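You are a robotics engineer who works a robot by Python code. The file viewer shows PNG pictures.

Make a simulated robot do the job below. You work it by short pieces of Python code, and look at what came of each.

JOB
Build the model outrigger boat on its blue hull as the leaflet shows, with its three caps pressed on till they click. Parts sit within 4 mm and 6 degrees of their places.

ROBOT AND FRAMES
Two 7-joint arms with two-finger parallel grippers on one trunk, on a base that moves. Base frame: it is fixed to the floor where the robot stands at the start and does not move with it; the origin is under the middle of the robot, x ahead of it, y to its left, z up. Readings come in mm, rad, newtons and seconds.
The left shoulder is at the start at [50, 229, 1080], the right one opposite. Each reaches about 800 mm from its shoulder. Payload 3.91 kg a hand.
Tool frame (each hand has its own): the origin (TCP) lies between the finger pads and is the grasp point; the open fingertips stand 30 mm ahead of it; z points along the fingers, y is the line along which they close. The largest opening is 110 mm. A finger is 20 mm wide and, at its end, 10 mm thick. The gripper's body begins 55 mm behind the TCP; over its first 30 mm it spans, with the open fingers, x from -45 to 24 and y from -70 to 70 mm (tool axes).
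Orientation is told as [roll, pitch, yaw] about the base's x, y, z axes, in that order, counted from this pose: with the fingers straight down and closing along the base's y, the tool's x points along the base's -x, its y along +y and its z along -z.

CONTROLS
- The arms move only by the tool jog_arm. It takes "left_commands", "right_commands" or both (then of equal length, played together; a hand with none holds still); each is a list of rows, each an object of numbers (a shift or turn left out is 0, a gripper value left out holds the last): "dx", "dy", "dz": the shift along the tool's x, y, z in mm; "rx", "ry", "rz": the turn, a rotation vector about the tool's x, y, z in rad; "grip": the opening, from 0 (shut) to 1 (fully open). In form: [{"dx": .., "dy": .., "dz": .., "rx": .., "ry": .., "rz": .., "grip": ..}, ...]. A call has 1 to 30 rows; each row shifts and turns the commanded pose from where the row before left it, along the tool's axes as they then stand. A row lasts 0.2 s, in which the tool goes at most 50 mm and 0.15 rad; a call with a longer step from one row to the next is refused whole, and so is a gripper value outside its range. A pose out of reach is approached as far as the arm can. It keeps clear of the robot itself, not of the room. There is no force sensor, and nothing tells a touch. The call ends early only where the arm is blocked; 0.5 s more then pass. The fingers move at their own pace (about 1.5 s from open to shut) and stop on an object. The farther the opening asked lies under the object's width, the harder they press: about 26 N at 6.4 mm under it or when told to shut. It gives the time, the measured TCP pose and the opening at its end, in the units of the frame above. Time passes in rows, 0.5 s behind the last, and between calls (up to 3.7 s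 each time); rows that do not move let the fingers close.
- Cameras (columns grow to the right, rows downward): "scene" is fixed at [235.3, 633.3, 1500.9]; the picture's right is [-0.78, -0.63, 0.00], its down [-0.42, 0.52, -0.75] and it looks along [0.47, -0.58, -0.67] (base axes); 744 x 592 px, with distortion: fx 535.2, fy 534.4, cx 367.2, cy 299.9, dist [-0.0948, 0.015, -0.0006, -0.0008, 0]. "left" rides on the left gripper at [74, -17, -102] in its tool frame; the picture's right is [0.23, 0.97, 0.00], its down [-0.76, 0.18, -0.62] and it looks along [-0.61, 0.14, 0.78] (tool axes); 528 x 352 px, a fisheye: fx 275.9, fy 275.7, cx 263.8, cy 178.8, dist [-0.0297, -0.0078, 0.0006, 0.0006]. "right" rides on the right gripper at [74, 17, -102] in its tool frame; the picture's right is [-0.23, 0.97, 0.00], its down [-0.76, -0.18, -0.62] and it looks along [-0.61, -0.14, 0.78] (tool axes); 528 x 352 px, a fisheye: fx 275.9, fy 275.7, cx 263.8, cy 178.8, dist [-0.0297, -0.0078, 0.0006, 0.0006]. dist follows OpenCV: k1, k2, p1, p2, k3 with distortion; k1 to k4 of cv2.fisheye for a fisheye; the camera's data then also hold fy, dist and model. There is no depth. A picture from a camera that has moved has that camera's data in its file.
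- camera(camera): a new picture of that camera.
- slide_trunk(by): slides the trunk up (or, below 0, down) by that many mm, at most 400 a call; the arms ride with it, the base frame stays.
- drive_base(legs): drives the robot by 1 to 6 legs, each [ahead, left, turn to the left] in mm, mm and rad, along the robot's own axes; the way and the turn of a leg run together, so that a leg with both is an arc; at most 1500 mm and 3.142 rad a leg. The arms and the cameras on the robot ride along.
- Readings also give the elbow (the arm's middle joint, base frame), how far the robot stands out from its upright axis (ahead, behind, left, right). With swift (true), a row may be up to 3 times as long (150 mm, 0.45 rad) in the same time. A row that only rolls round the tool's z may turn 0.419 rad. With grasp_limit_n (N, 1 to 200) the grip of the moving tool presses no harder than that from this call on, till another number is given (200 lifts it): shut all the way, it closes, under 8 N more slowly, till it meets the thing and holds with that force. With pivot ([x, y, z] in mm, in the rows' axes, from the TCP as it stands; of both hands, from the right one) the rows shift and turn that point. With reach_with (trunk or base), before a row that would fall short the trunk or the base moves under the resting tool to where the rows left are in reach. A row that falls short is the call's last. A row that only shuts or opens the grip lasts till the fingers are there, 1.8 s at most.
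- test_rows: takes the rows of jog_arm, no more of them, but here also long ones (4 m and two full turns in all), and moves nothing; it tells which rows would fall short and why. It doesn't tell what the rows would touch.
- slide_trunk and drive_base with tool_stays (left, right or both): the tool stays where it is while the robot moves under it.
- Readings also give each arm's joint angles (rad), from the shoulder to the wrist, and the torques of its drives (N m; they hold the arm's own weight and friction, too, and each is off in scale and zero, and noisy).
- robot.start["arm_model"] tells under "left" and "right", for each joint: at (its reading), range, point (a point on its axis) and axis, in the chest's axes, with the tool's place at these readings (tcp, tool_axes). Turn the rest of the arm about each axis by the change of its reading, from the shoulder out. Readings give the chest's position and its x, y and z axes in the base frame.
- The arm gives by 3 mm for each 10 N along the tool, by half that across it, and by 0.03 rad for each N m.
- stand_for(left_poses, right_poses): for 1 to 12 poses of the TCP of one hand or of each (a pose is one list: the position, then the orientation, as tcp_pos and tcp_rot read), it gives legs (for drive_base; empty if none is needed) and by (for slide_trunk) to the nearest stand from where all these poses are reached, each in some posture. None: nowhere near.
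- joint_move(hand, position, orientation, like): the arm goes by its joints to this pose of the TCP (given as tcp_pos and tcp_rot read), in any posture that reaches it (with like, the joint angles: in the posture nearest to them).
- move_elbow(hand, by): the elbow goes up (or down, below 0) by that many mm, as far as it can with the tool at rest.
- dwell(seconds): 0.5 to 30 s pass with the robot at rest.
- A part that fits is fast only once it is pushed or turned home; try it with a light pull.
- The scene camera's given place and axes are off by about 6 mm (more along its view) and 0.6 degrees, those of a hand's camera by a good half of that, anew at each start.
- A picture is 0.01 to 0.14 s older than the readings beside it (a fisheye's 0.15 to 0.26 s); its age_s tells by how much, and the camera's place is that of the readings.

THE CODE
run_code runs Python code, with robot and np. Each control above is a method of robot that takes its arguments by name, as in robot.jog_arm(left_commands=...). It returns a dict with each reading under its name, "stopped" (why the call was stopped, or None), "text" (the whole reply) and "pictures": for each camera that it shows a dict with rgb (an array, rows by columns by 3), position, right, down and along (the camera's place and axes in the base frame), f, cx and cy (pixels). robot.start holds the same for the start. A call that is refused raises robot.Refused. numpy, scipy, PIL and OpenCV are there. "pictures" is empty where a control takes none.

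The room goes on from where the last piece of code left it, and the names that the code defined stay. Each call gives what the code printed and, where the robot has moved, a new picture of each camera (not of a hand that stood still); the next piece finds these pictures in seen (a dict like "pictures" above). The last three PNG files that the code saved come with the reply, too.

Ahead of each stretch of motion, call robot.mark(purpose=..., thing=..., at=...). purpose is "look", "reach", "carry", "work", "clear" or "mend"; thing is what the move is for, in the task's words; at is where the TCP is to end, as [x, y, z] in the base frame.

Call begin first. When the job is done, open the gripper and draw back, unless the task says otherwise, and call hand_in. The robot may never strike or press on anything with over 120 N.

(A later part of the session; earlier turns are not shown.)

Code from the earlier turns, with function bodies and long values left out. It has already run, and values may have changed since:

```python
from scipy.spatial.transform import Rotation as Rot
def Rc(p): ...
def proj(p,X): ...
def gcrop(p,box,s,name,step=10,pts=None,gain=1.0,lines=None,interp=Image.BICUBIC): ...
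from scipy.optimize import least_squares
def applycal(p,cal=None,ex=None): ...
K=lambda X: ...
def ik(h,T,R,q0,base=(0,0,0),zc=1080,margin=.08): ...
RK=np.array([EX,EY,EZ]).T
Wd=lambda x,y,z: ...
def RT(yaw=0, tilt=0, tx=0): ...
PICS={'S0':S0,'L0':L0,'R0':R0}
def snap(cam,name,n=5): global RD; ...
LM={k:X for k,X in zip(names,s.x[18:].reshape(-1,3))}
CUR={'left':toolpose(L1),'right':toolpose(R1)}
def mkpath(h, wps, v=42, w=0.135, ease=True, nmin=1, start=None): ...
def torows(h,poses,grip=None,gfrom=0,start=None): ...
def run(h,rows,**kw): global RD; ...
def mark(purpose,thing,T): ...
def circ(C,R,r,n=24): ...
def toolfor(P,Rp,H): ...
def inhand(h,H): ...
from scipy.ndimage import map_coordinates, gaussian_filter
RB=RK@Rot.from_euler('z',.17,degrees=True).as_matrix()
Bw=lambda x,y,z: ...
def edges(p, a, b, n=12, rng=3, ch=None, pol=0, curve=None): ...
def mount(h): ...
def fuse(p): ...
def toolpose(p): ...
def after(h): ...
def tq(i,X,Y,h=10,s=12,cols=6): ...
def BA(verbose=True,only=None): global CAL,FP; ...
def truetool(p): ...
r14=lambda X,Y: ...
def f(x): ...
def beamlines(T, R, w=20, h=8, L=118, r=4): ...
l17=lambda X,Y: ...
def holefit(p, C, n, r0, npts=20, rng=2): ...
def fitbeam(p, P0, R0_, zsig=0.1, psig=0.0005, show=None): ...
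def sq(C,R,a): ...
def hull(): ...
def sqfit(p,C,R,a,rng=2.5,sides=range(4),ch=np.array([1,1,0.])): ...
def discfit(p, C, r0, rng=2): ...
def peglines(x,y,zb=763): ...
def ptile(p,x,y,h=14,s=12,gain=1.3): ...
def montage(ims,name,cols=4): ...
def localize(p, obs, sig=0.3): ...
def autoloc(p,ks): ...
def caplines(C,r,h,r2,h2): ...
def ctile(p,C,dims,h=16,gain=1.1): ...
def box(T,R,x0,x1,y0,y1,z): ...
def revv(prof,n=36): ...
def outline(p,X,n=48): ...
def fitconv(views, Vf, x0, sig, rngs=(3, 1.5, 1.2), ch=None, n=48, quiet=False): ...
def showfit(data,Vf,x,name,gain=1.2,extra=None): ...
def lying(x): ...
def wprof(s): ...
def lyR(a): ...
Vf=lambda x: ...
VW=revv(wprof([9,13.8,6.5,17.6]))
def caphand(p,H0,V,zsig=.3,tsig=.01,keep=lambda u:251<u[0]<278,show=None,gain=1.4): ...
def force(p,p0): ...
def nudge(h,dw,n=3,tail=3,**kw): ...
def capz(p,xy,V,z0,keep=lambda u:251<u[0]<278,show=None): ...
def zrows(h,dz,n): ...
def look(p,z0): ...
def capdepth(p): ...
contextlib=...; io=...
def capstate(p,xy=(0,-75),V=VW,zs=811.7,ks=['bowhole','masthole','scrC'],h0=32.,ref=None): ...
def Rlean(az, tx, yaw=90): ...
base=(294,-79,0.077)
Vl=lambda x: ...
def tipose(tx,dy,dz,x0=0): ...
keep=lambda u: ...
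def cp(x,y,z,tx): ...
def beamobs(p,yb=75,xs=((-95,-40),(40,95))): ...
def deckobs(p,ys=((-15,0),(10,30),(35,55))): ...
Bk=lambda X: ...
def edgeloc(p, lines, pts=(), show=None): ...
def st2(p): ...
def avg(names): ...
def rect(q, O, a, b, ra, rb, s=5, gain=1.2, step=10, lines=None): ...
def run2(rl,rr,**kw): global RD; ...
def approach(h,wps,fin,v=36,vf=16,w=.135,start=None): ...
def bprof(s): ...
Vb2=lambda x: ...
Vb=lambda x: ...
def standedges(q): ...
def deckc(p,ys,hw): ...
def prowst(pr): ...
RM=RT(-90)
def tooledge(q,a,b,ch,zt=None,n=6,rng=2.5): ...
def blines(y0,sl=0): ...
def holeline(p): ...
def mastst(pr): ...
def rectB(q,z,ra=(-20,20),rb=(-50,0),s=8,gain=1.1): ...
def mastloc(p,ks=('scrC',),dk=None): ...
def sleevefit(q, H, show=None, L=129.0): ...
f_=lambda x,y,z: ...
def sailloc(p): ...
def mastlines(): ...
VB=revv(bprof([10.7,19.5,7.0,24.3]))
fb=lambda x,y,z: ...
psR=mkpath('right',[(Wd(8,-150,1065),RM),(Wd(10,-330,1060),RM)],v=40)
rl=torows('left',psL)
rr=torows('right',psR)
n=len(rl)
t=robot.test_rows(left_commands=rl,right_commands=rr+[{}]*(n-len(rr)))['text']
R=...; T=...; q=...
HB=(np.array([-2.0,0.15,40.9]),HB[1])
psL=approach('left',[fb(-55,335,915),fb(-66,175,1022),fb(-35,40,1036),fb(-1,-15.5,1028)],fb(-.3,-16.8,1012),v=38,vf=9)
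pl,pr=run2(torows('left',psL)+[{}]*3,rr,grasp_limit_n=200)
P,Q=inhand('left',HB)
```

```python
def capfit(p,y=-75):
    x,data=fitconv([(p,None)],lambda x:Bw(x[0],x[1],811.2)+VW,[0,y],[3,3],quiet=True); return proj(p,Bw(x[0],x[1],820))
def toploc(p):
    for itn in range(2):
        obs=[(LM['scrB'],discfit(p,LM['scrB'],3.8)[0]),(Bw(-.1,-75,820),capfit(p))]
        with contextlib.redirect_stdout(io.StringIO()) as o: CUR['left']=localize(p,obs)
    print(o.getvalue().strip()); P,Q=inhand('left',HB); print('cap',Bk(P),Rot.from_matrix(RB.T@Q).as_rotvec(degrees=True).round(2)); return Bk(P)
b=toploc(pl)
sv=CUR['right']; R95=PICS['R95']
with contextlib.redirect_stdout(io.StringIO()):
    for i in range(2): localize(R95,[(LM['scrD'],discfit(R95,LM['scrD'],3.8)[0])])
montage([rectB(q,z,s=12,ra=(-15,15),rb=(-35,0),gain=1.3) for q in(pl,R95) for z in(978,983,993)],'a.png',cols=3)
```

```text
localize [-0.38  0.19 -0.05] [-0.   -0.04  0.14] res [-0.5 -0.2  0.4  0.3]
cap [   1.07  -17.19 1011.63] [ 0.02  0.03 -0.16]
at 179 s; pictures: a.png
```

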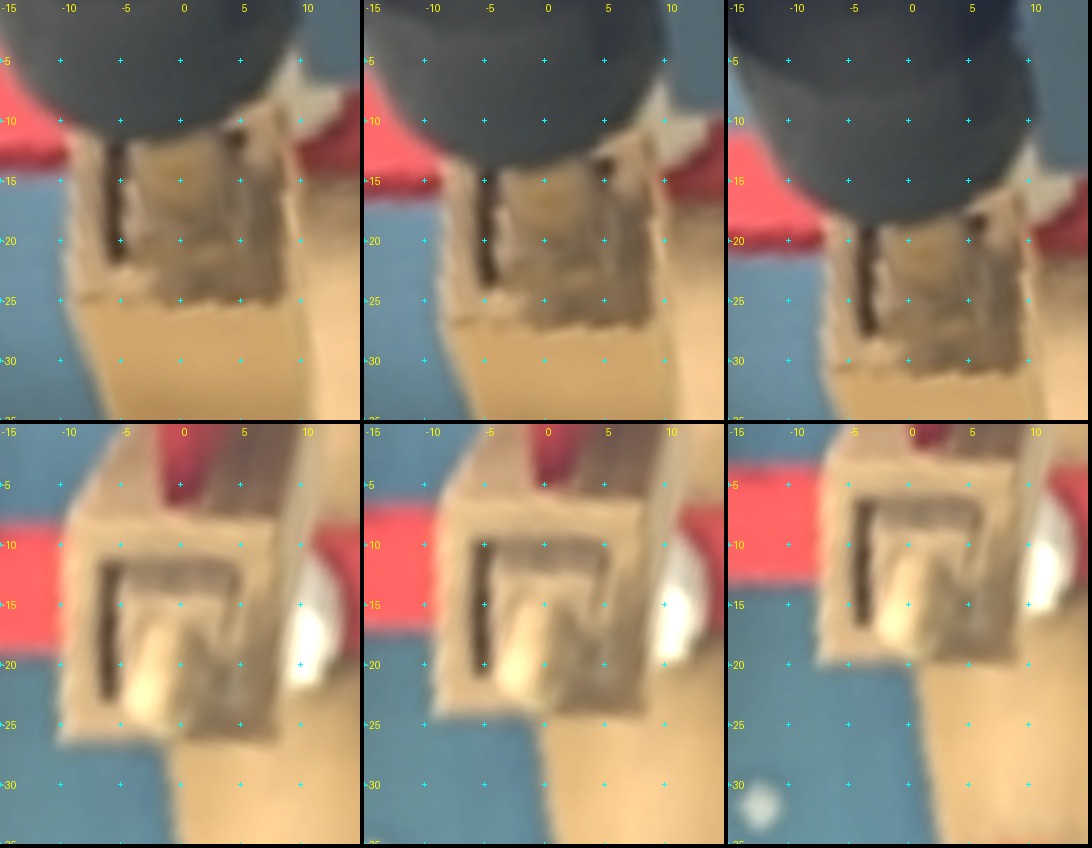

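```python
FREE=pl
T,R=CUR['left']; d=R.T@(RB@np.array([-.85,.2,-12.]))/2
pl=run('left',[dict(dx=float(d[0]),dy=float(d[1]),dz=float(d[2]))]*2+zrows('left',-11,4)+[{}]*2)
b=toploc(pl); print(force(pl,FREE)[0])
montage([gcrop(q,(230,60,300,175),7,None,step=10,gain=1.3) for q in(FREE,pl)]+[rectB(pl,979.5,s=12,ra=(-15,15),rb=(-50,0),gain=1.3)],'a.png',cols=3)
```

```text
L99 t 180.6 tcp [  -1.3  -19.6 1030.5] read [  -1.   -20.7 1030.3] ang [90.01  0.44 -0.12] w 20.9 
  q [ 1.899  0.419 -1.52   1.747 -1.246  1.693 -0.215] tau [10.42  0.32  7.16 -2.66 -0.07  0.17  0.11] elbow [ -84.7  267.5 1175.6] chest [295.0, -78.4, 1080.9]
localize [ 0.12  0.01 -0.16] [ 0.04 -0.07  0.05] res [-0.2 -0.2  0.1  0.1]
cap [ -0.39 -17.23 989.36] [ 0.07 -0.07 -0.07]
[ 0.3 -0.1 -1.2]
at 181 s; pictures: scene, left, a.png
```

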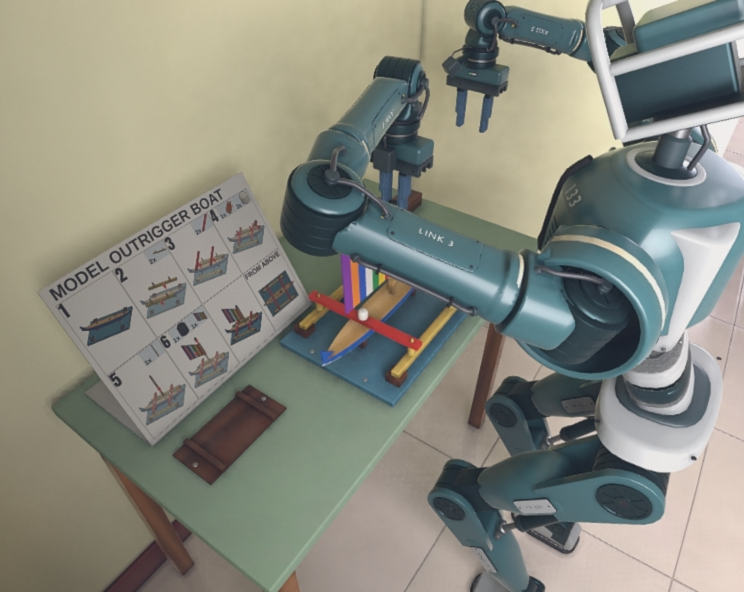

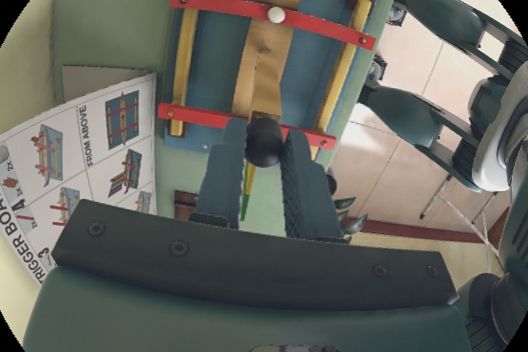

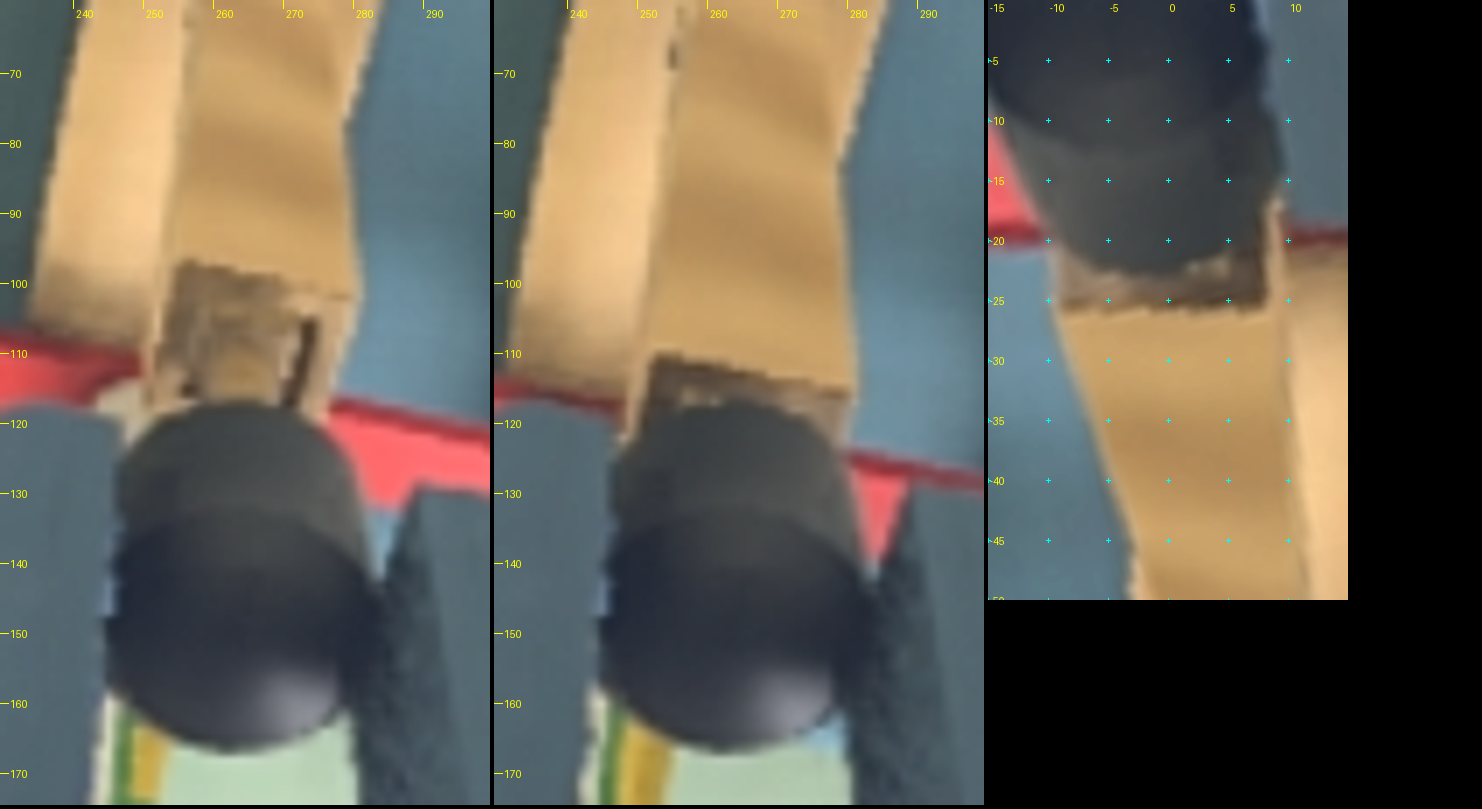

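```python
mark('work','black cap: press it on the mast top',fb(0,-25,983)[0])
T,R=CUR['left']
def wrows(h,dw,n): d=CUR[h][1].T@np.array(dw,float)/n; return [dict(dx=float(d[0]),dy=float(d[1]),dz=float(d[2]))]*n
pl=run('left',wrows('left',RB@[.1,-1,-2.2],1)+wrows('left',RB@[.3,-6.6,-1.5],3)+wrows('left',[0,0,-2.7],2)+[{}]*2); zc=989.36-6.4
def topst(p):
    b=toploc(p)
    with contextlib.redirect_stdout(io.StringIO()): H=caphand(p,HB,VB,zsig=.05,keep=lambda u:252<u[0]<276 and u[1]>150)
    # distance in the picture from the cap to the sleeve's side edges tells the depth
    print('  slip',(H[0]-HB[0]).round(2),'F',force(p,FREE)[0],'zc',round(zc,1),'tcp z',K(p['T'])[2],K(p['Tf'])[2],'q',p['q'])
topst(pl)
montage([gcrop(q,(230,60,300,175),7,None,step=10,gain=1.3) for q in(PICS['L99'],pl)]+[rectB(pl,979.5,s=12,ra=(-15,15),rb=(-50,0),gain=1.3)],'a.png',cols=3)
```

```text
L100 t 182.3 tcp [  -1.4  -26.3 1023.7] read [  -1.5  -26.3 1023.7] ang [89.88  0.39 -0.05] w 20.9 
  q [ 1.888  0.398 -1.525  1.742 -1.258  1.679 -0.204] tau [10.66 -0.02  7.08 -1.95 -0.11  0.12  0.13] elbow [ -80.2  260.3 1172.3] chest [295.0, -78.4, 1080.9]
localize [ 0.27 -0.37 -0.22] [ 0.11 -0.11  0.05] res [-0.3 -0.2  0.1  0.1]
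cap [ -0.25 -24.46 982.47] [ 0.07 -0.07 -0.23]
  slip [0.25 0.67 0.  ] F [ 0.1  0.1 -0.9] zc 983.0 tcp z 1023.7 1023.7 q [ 1.888  0.398 -1.525  1.742 -1.258  1.679 -0.204]
at 182 s; pictures: scene, left, a.png
```

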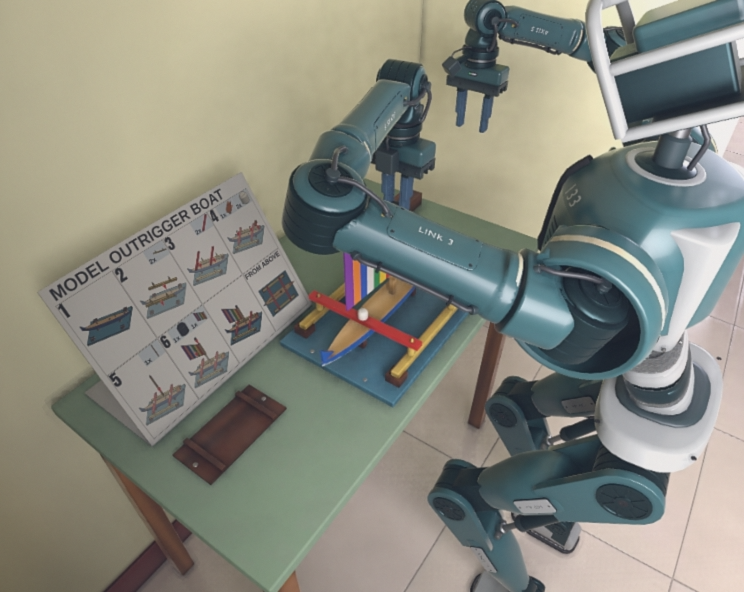

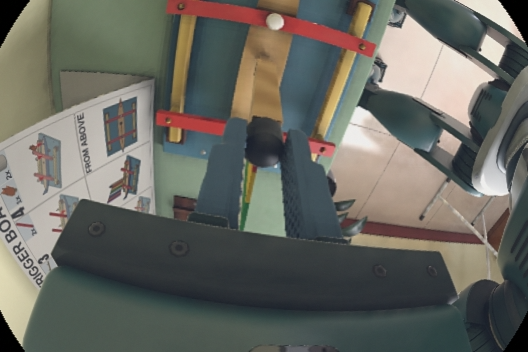

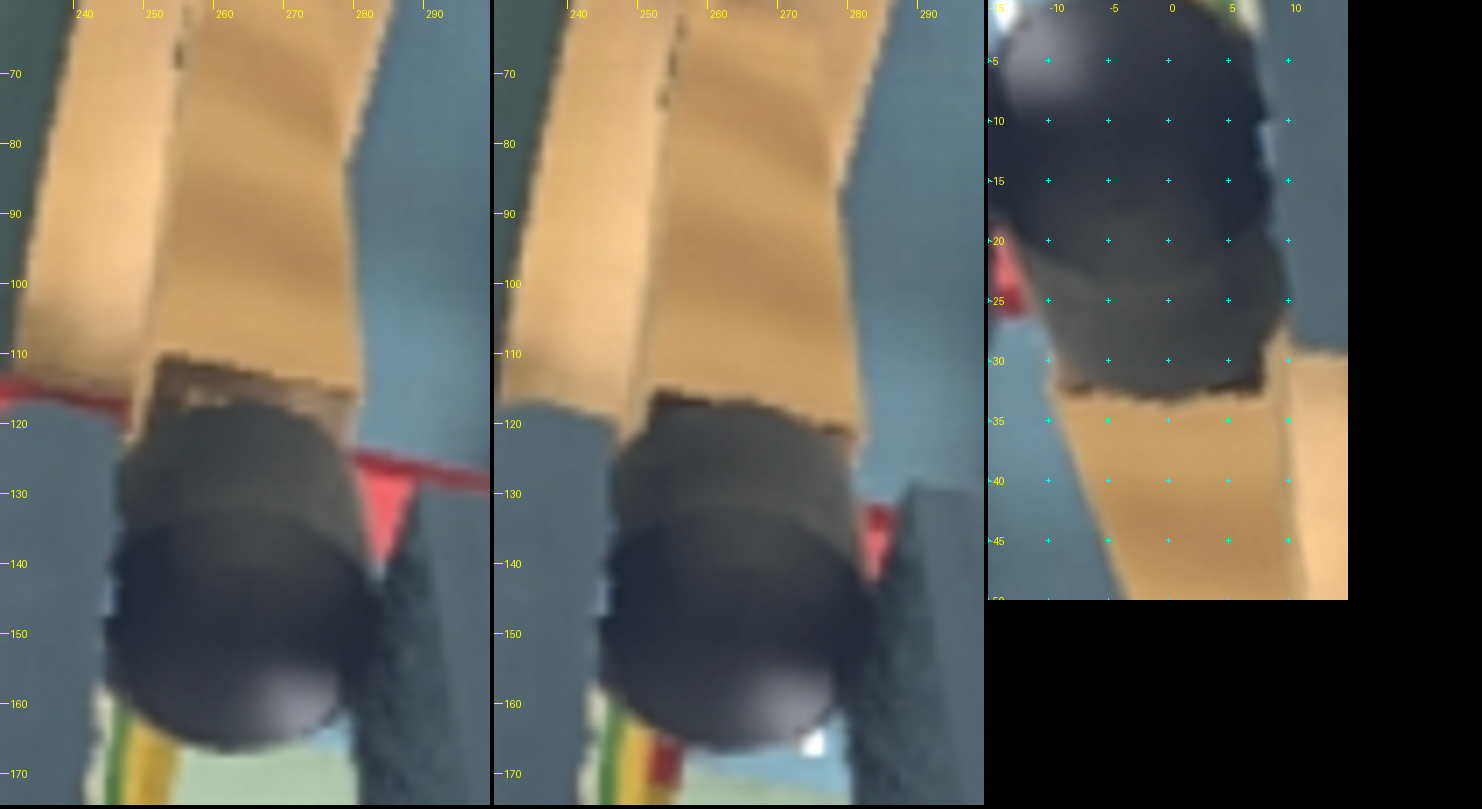

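```python
def rim(p):
    a=edges(p,(252.5,115),(255.5,115.6),n=4,rng=4,ch=np.array([1,1,0.])); b=edges(p,(276,120),(279,120.6),n=4,rng=4,ch=np.array([1,1,0.])); return a[:,1].mean().round(2),b[:,1].mean().round(2)
print(rim(pl)); FREE=pl
pl=run('left',zrows('left',-2.6,2)+[{}]*2); zc-=2.6; topst(pl); print(rim(pl))
```

```text
(np.float64(115.2), np.float64(120.05))
L101 t 183.2 tcp [  -1.5  -26.5 1023.2] read [  -1.6  -26.5 1023.2] ang [89.93  0.44 -0.14] w 20.9 
  q [ 1.887  0.398 -1.527  1.744 -1.26   1.677 -0.202] tau [ 9.4  -0.13  5.92 -1.82 -0.1   0.15  0.13] elbow [ -78.3  260.3 1172. ] chest [294.8, -78.4, 1080.9]
localize [ 0.43 -0.41 -0.26] [ 0.09 -0.04 -0.  ] res [-0.  -0.1 -0.  -0. ]
cap [ -0.33 -24.75 981.95] [-0.01 -0.09 -0.08]
  slip [0.24 0.71 0.  ] F [ 0.  -0.1  3.5] zc 980.4 tcp z 1023.2 1023.2 q [ 1.887  0.398 -1.527  1.744 -1.26   1.677 -0.202]
(np.float64(115.92), np.float64(120.41))
at 183 s; pictures: scene
```

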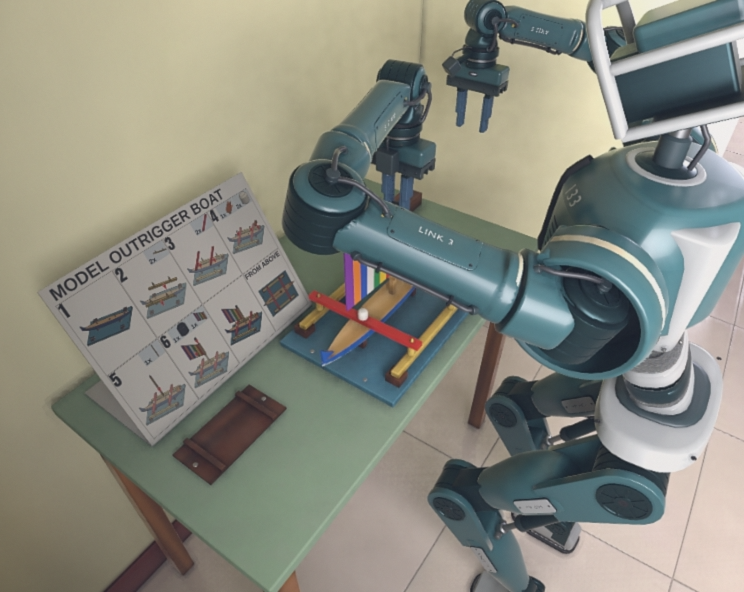

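```python
pl=run('left',zrows('left',-5.0,3)+[{}]*2); zc-=5.0; topst(pl); print(rim(pl))
montage([gcrop(q,(235,95,295,175),8,None,step=10,gain=1.3) for q in(PICS['L100'],PICS['L101'],pl)],'a.png',cols=3)
```

```text
L102 t 184.4 tcp [  -1.2  -27.  1021.8] read [  -1.9  -26.6 1021. ] ang [89.94  0.65 -0.29] w 21.0 
  q [ 1.883  0.401 -1.527  1.749 -1.265  1.672 -0.201] tau [ 6.09 -1.01  2.63 -1.03 -0.06  0.11  0.06] elbow [ -79.2  262.9 1171.7] chest [295.2, -79.6, 1082.5]
localize [-0.24  0.04 -0.1 ] [ 0.03 -0.06  0.13] res [-0.6 -0.3  0.3  0.2]
cap [ -0.61 -24.72 980.74] [-0.11 -0.22 -0.19]
  slip [ 0.26  0.82 -0.  ] F [ 0.   0.1 13.7] zc 975.4 tcp z 1021.0 1021.8 q [ 1.883  0.401 -1.527  1.749 -1.265  1.672 -0.201]
(np.float64(115.73), np.float64(120.7))
at 184 s; pictures: scene, a.png
```

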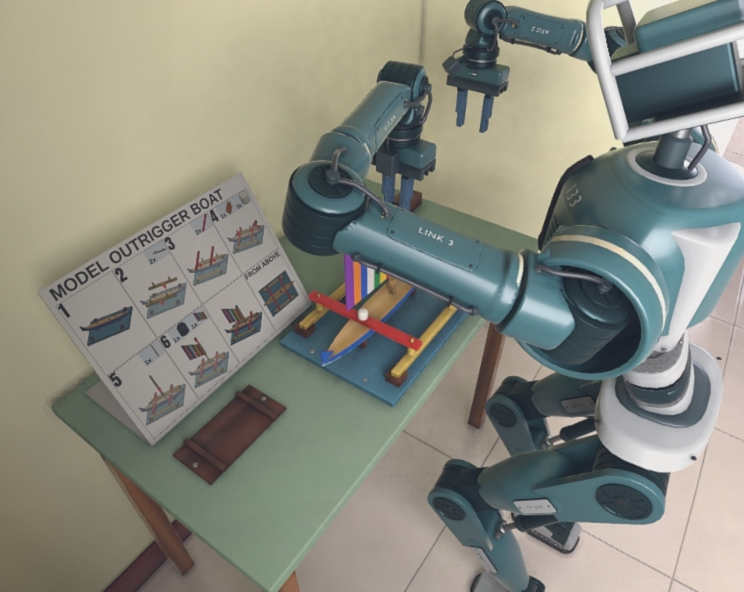

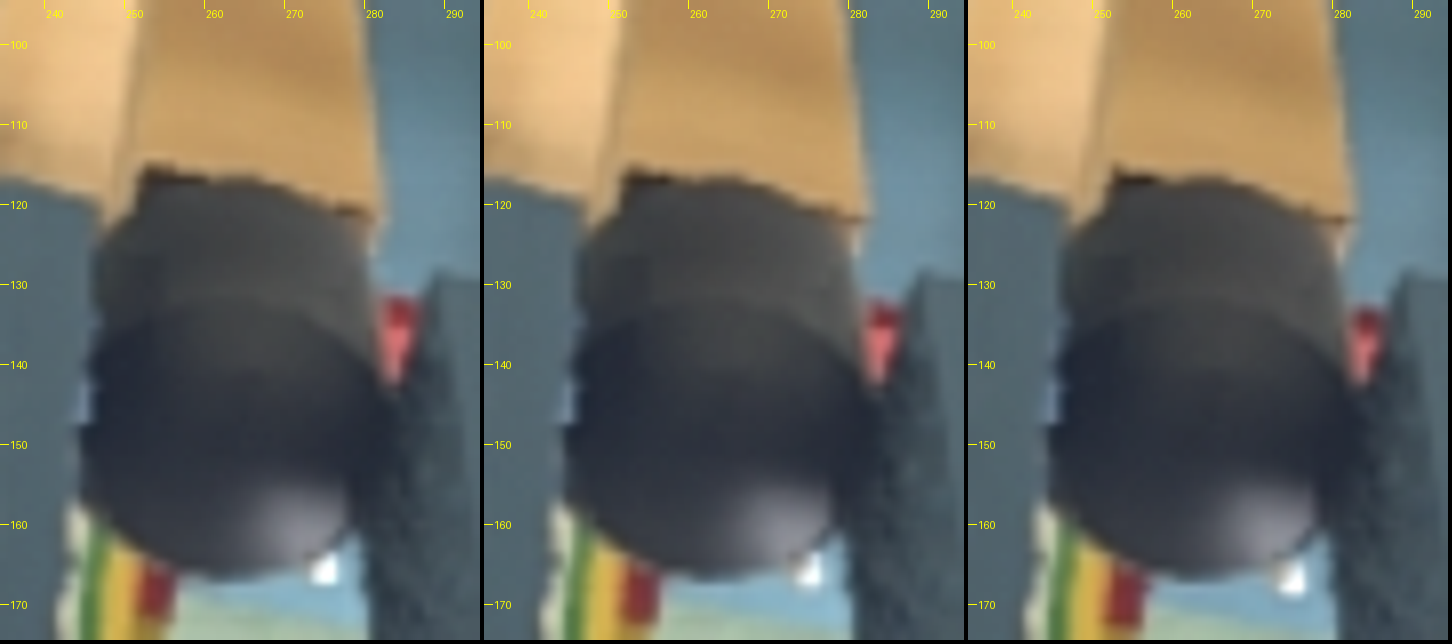

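```python
from scipy.ndimage import gaussian_filter
def relpose(p0,p1):
    # photometric change of camera pose between two close pictures, on the beams, floats and plate
    pts=[]
    for yb in(-75,75):
        for x in np.r_[np.arange(-128,-40,1.2),np.arange(45,128,1.2)]:
            for y in np.arange(-14,14.1,1.2): pts.append(Bw(x,yb+y,810))
    for sx in(-105,105):
        for y in np.arange(-45,55,2.):
            for x in np.arange(-14,14.1,1.2): pts.append(Bw(sx+x,y,774))
    X=np.array(pts); uv=proj(p0,X); k=(uv[:,0]>3)&(uv[:,0]<524)&(uv[:,1]>3)&~((uv[:,0]>205)&(uv[:,0]<320)&(uv[:,1]>105)); X=X[k]; uv=uv[k]
    I0=gaussian_filter(p0['rgb'].astype(float),(.8,.8,0)); I1=gaussian_filter(p1['rgb'].astype(float),(.8,.8,0))
    smp=lambda I,u:np.stack([map_coordinates(I[...,j],[u[:,1],u[:,0]],order=1,mode='nearest') for j in range(3)],1)
    a=smp(I0,uv); R0_=Rc(p0); q=dict(p0)
    T0,Rt=truetool(p0); tip=T0+Rt@HB[0]
    def f(e):
        D=Rot.from_rotvec(RB@e[3:6]).as_matrix(); q['position']=tip+RB@e[:3]+D@(p0['position']-tip); q['right'],q['down'],q['along']=(D@R0_).T
        return np.r_[(smp(I1,proj(q,X))*e[6]-a).ravel()/8,e[:2]/1.,e[3:6]/.005]
    s=least_squares(f,np.r_[np.zeros(6),1],x_scale=[1,1,1,.003,.003,.003,.1],diff_step=None,loss='soft_l1',jac='3-point')
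    return s.x[:3].round(2),np.degrees(s.x[3:6]).round(2)
for n in['L100','L102','L99']: print(n,relpose(PICS['L101'],PICS[n]))
```

```text
L100 (array([-0.17,  0.28,  0.61]), array([ 0.09,  0.05, -0.02]))
L102 (array([-0.25, -0.06, -1.22]), array([-0.01, -0.02,  0.02]))
L99 (array([-0.55,  7.28,  7.34]), array([ 0.2 , -0.06,  0.02]))
at 184 s; pictures: none, as the robot has not moved
```

```python
mark('work','black cap: check it with a light pull',CUR['left'][0]+[0,0,3.5])
RD=robot.jog_arm(left_commands=zrows('left',5.0,2)+[{}]); zc+=5.0
pl=run('left',[{'grip':0.}]+[{}]*1+zrows('left',4.2,3)+[{}]*2,grasp_limit_n=1.6); zc+=4.2; topst(pl); print(rim(pl),relpose(PICS['L102'],pl))
montage([gcrop(q,(235,35,295,175),6,None,step=10,gain=1.3) for q in(PICS['L102'],pl)],'a.png',cols=3)
```

```text
L103 t 186.5 tcp [   0.2  -27.  1026.5] read [   0.5  -27.  1026.9] ang [90.02  0.48 -0.24] w 21.8 
  q [ 1.89   0.4   -1.522  1.738 -1.257  1.684 -0.206] tau [10.78 -0.94  7.54 -2.02 -0.12  0.12  0.14] elbow [ -82.6  261.  1173.5] chest [296.0, -78.0, 1081.7]
localize [-0.27  0.22 -0.34] [ 0.03 -0.02  0.1 ] res [-0.2 -0.7  0.1  0.3]
cap [  0.55 -24.51 985.17] [-0.07 -0.04 -0.06]
  slip [ 0.23  0.64 -0.  ] F [-0.   0.  -0.9] zc 984.6 tcp z 1026.9 1026.5 q [ 1.89   0.4   -1.522  1.738 -1.257  1.684 -0.206]
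(np.float64(115.68), np.float64(120.69)) (array([0.65, 0.77, 3.3 ]), array([-0.07,  0.03, -0.02]))
at 187 s; pictures: scene, left, a.png
```

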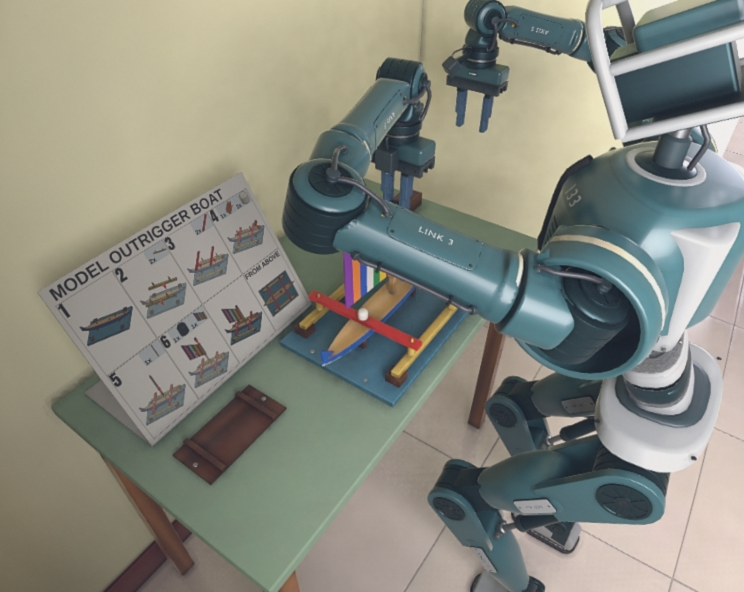

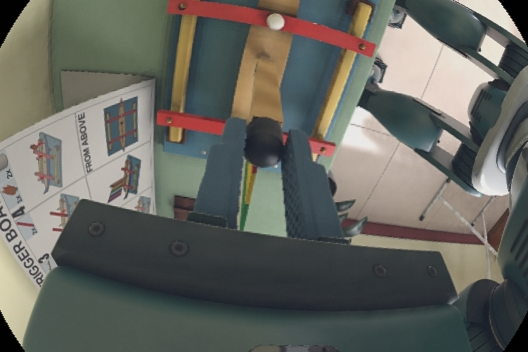

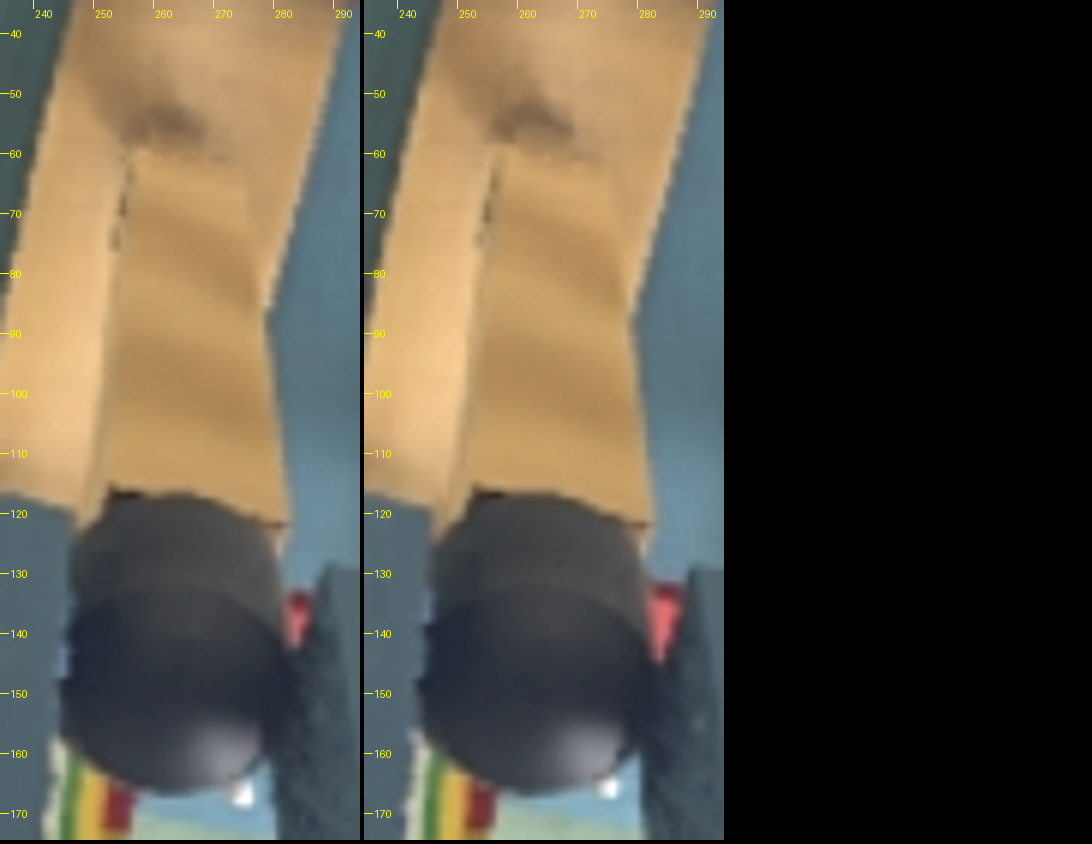

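```python
mark('work','mast: seat it upright again under the black cap',fb(0,-24.7,980.5)[0])
pl=run('left',wrows('left',RB@[-.4,-7.8,-3.2],3)+wrows('left',[0,0,-1.6],1)+wrows('left',RB@[0,7.6,0],3)+[{}]*2); zc-=4.8; topst(pl); print(relpose(PICS['L102'],pl))
montage([gcrop(q,(235,35,295,175),6,None,step=10,gain=1.3) for q in(PICS['L102'],pl)],'a.png',cols=3)
```

```text
L104 t 188.4 tcp [  -1.   -26.2 1020.4] read [  -0.9  -27.3 1021. ] ang [90.01  0.48 -0.24] w 21.4 
  q [ 1.88   0.401 -1.525  1.747 -1.265  1.676 -0.201] tau [ 9.87 -1.    6.31 -2.16 -0.07  0.18  0.12] elbow [ -77.8  261.4 1170.3] chest [295.8, -78.0, 1081.7]
localize [ 0.05 -0.5   0.01] [ 0.08 -0.08  0.07] res [-0.8 -0.1  0.2 -0. ]
cap [ -0.15 -24.54 979.37] [-0.1  -0.11 -0.1 ]
  slip [-0.22  0.86 -0.  ] F [ 0.2 -0.2  2.1] zc 979.8 tcp z 1021.0 1020.4 q [ 1.88   0.401 -1.525  1.747 -1.265  1.676 -0.201]
(array([ 0.15,  0.35, -0.45]), array([-0.16, -0.01, -0.01]))
at 188 s; pictures: scene, left, a.png
```

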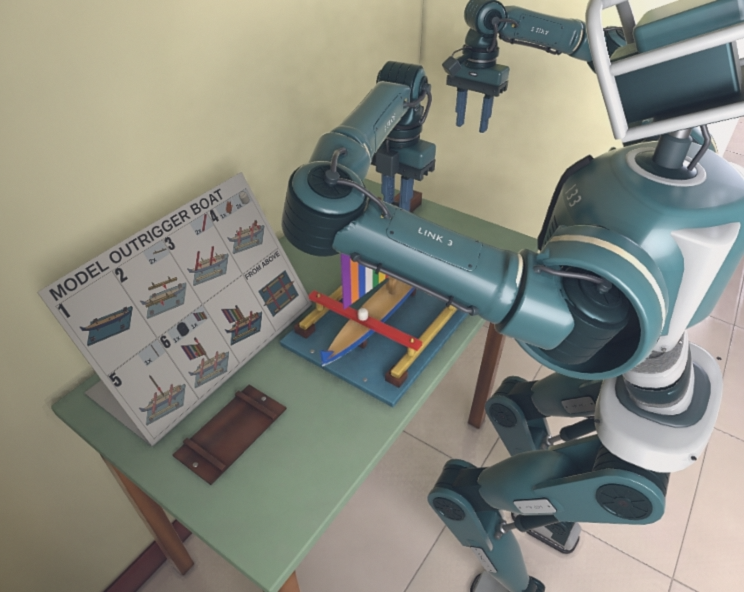

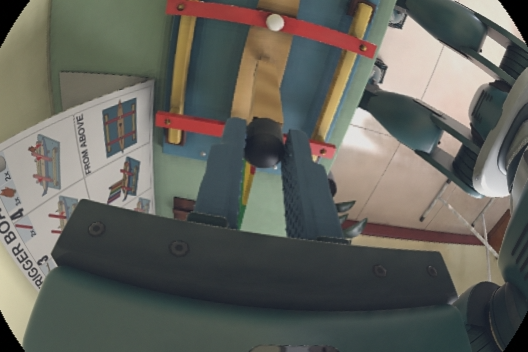

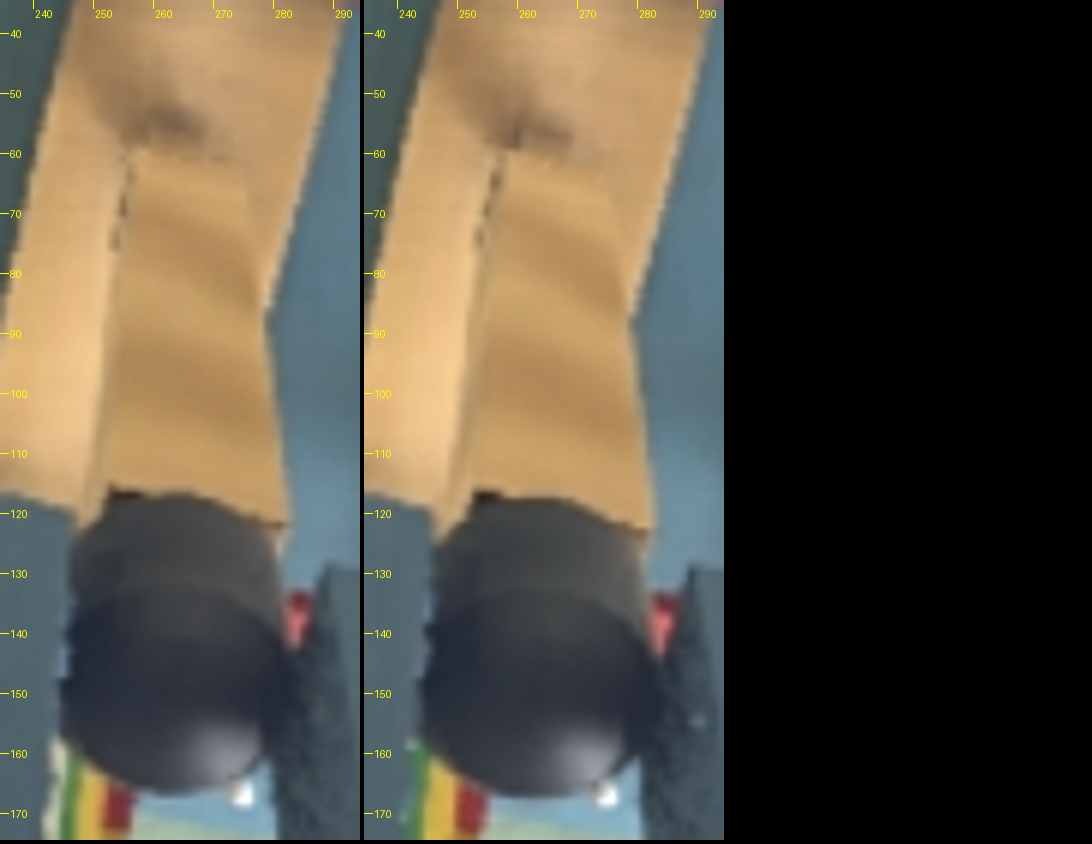

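```python
T,R=CUR['left']
mark('clear','black cap',T+[0,0,60])
pl=run('left',[{'grip':0.4}]+torows('left',mkpath('left',[(T+[0,0,60],R)],v=20))+[{}]*2)
with contextlib.redirect_stdout(io.StringIO()): toploc(pl)
gcrop(pl,(0,0,528,352),2,'b.png',step=50,pts=proj(pl,[LM[k] for k in['scrA','scrB']]))
Vt=lambda x:Bw(x[0],x[1],981)+VB
x,data=fitconv([(pl,None)],Vt,[0,-21],[5,8],rngs=(8,3,1.5)); print('black cap',x); showfit(data,Vt,x,'a.png',1.3)
S=snap('scene','S105',8)
```

```text
L105 t 190.6 tcp [  -0.5  -27.  1080.8] read [  -0.7  -26.7 1080.7] ang [89.99  0.54 -0.3 ] w 44.6 
  q [ 1.984  0.372 -1.475  1.642 -1.168  1.772 -0.239] tau [ 9.9  -0.16  6.72 -2.11 -0.12  0.07  0.12] elbow [ -89.4  255.6 1202. ] chest [295.6, -78.9, 1080.7]
fit [1.367 4.541] mean res px 0.4
black cap [  1.3674 -16.4592]
at 191 s; pictures: scene, left, b.png, a.png
```

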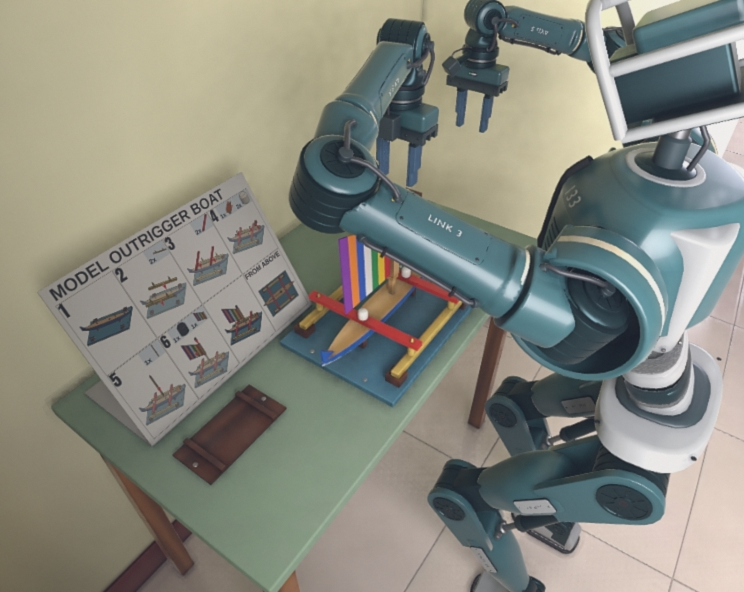

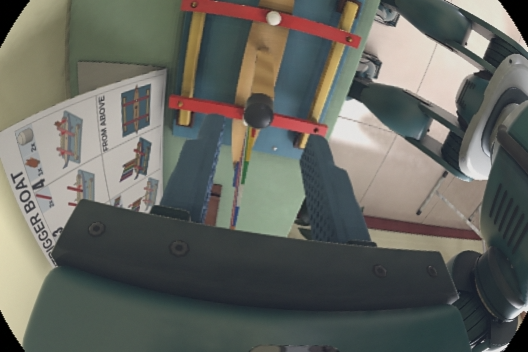

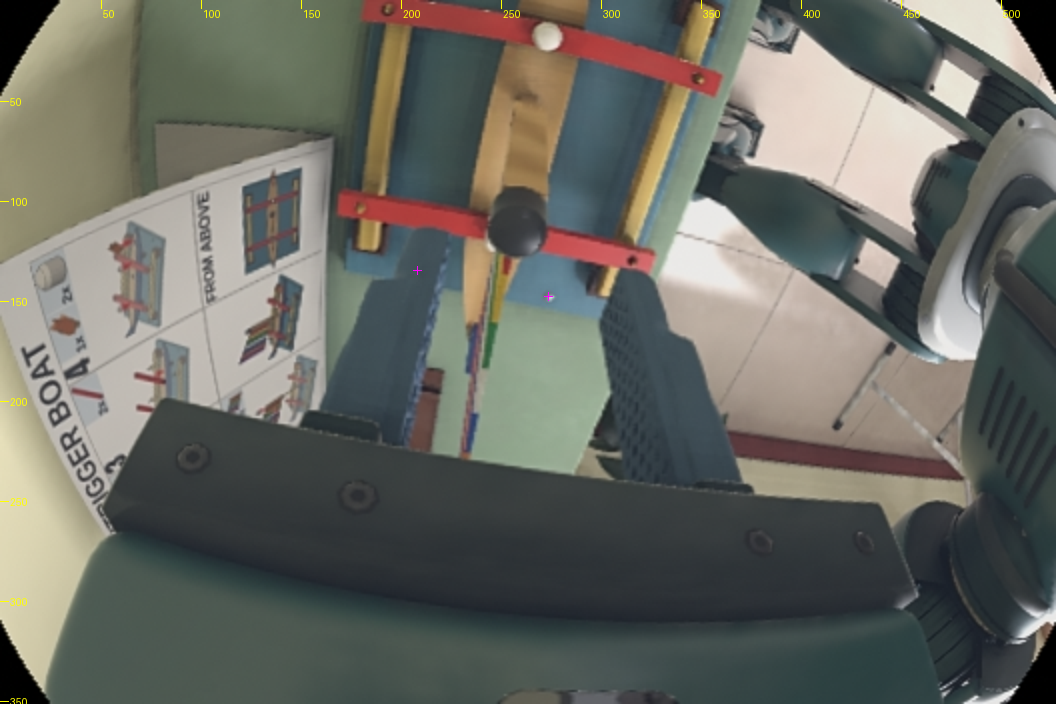

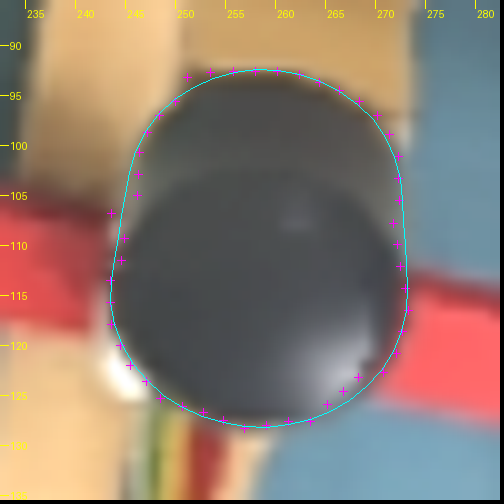

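```python
applycal(pl)
for itn in range(2):
    CUR['left']=localize(pl,[(LM['scrA'],discfit(pl,LM['scrA'],3.8)[0]),(Bw(-.1,-75,820),capfit(pl))])
x,data=fitconv([(pl,None)],Vt,[0,-17],[5,8],rngs=(3,1.5)); print('black cap',x)
# plane of the sail's top edge: z rises aft
A=Bw(0,-7,973); Bp=Bw(0,134,1021); ax=(Bp-A)/np.linalg.norm(Bp-A)
im=rect(pl,A,RB[:,0],ax,(-25,25),(-20,130),s=6,gain=1.5); im.save('a.png')
gcrop(S,(325,225,405,325),8,'c.png',lines=[proj(S,[Bw(xx,134,1021),Bw(xx*.5,123,858)]) for xx in(0,15)])
S95=None
```

```text
localize [-0.23  0.14 -0.31] [ 0.03 -0.03  0.05] res [-0.3 -0.3  0.2  0.2]
localize [-0.22  0.13 -0.28] [ 0.02 -0.03  0.05] res [-0.3 -0.3  0.2  0.2]
fit [1.986 0.089] mean res px 0.4
black cap [  1.9855 -16.9114]
at 191 s; pictures: a.png, c.png
```

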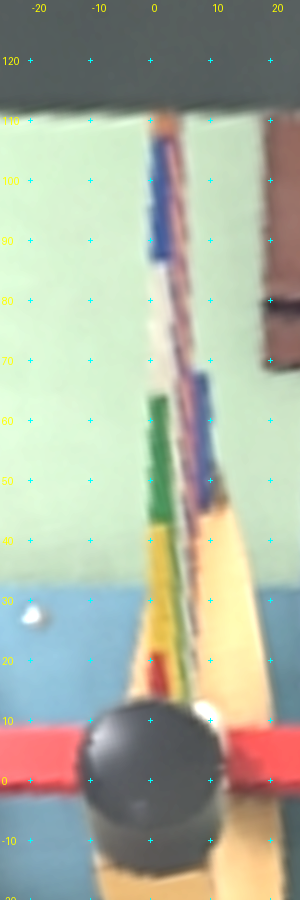

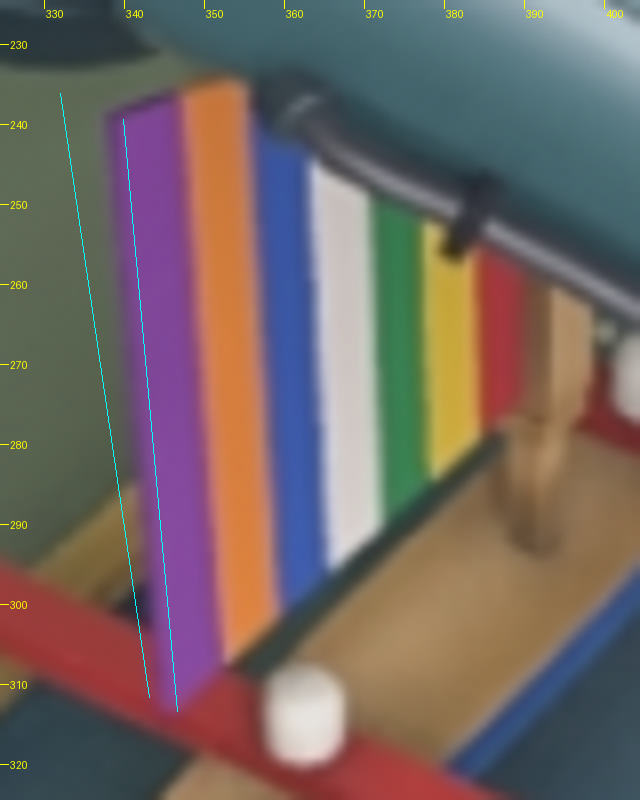

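```python
T,R=CUR['left']
wps=[(Wd(-55,90,1088),RT(80)),(Wd(-70,330,1040),RT(60))]
rows=torows('left',mkpath('left',wps,v=38)); t=robot.test_rows(left_commands=rows)['text']; print(t)
if 'every row is in reach' in t:
    mark('clear','finished boat',wps[-1][0])
    pl=run('left',rows+[{}]*2,grasp_limit_n=200)
S=snap('scene','S106',10)
gcrop(S,(270,180,490,410),4.5,'a.png',step=50)
gcrop(PICS['S105'],(40,170,310,450),4,'b.png',step=50)
```

```text
every row is in reach
L106 t 193.4 tcp [ -71.1  330.6 1041. ] read [ -71.1  329.7 1040.8] ang [60.1  -0.3   0.08] w 44.6 
  q [ 1.965  1.454 -1.48   1.986 -1.316  1.997 -1.503] tau [ 5.6  -6.82  6.26 -1.16 -0.12  0.2   0.15] elbow [-307.6  462.7 1104.9] chest [294.8, -78.5, 1080.9]
at 193 s; pictures: scene, left, a.png, b.png
```

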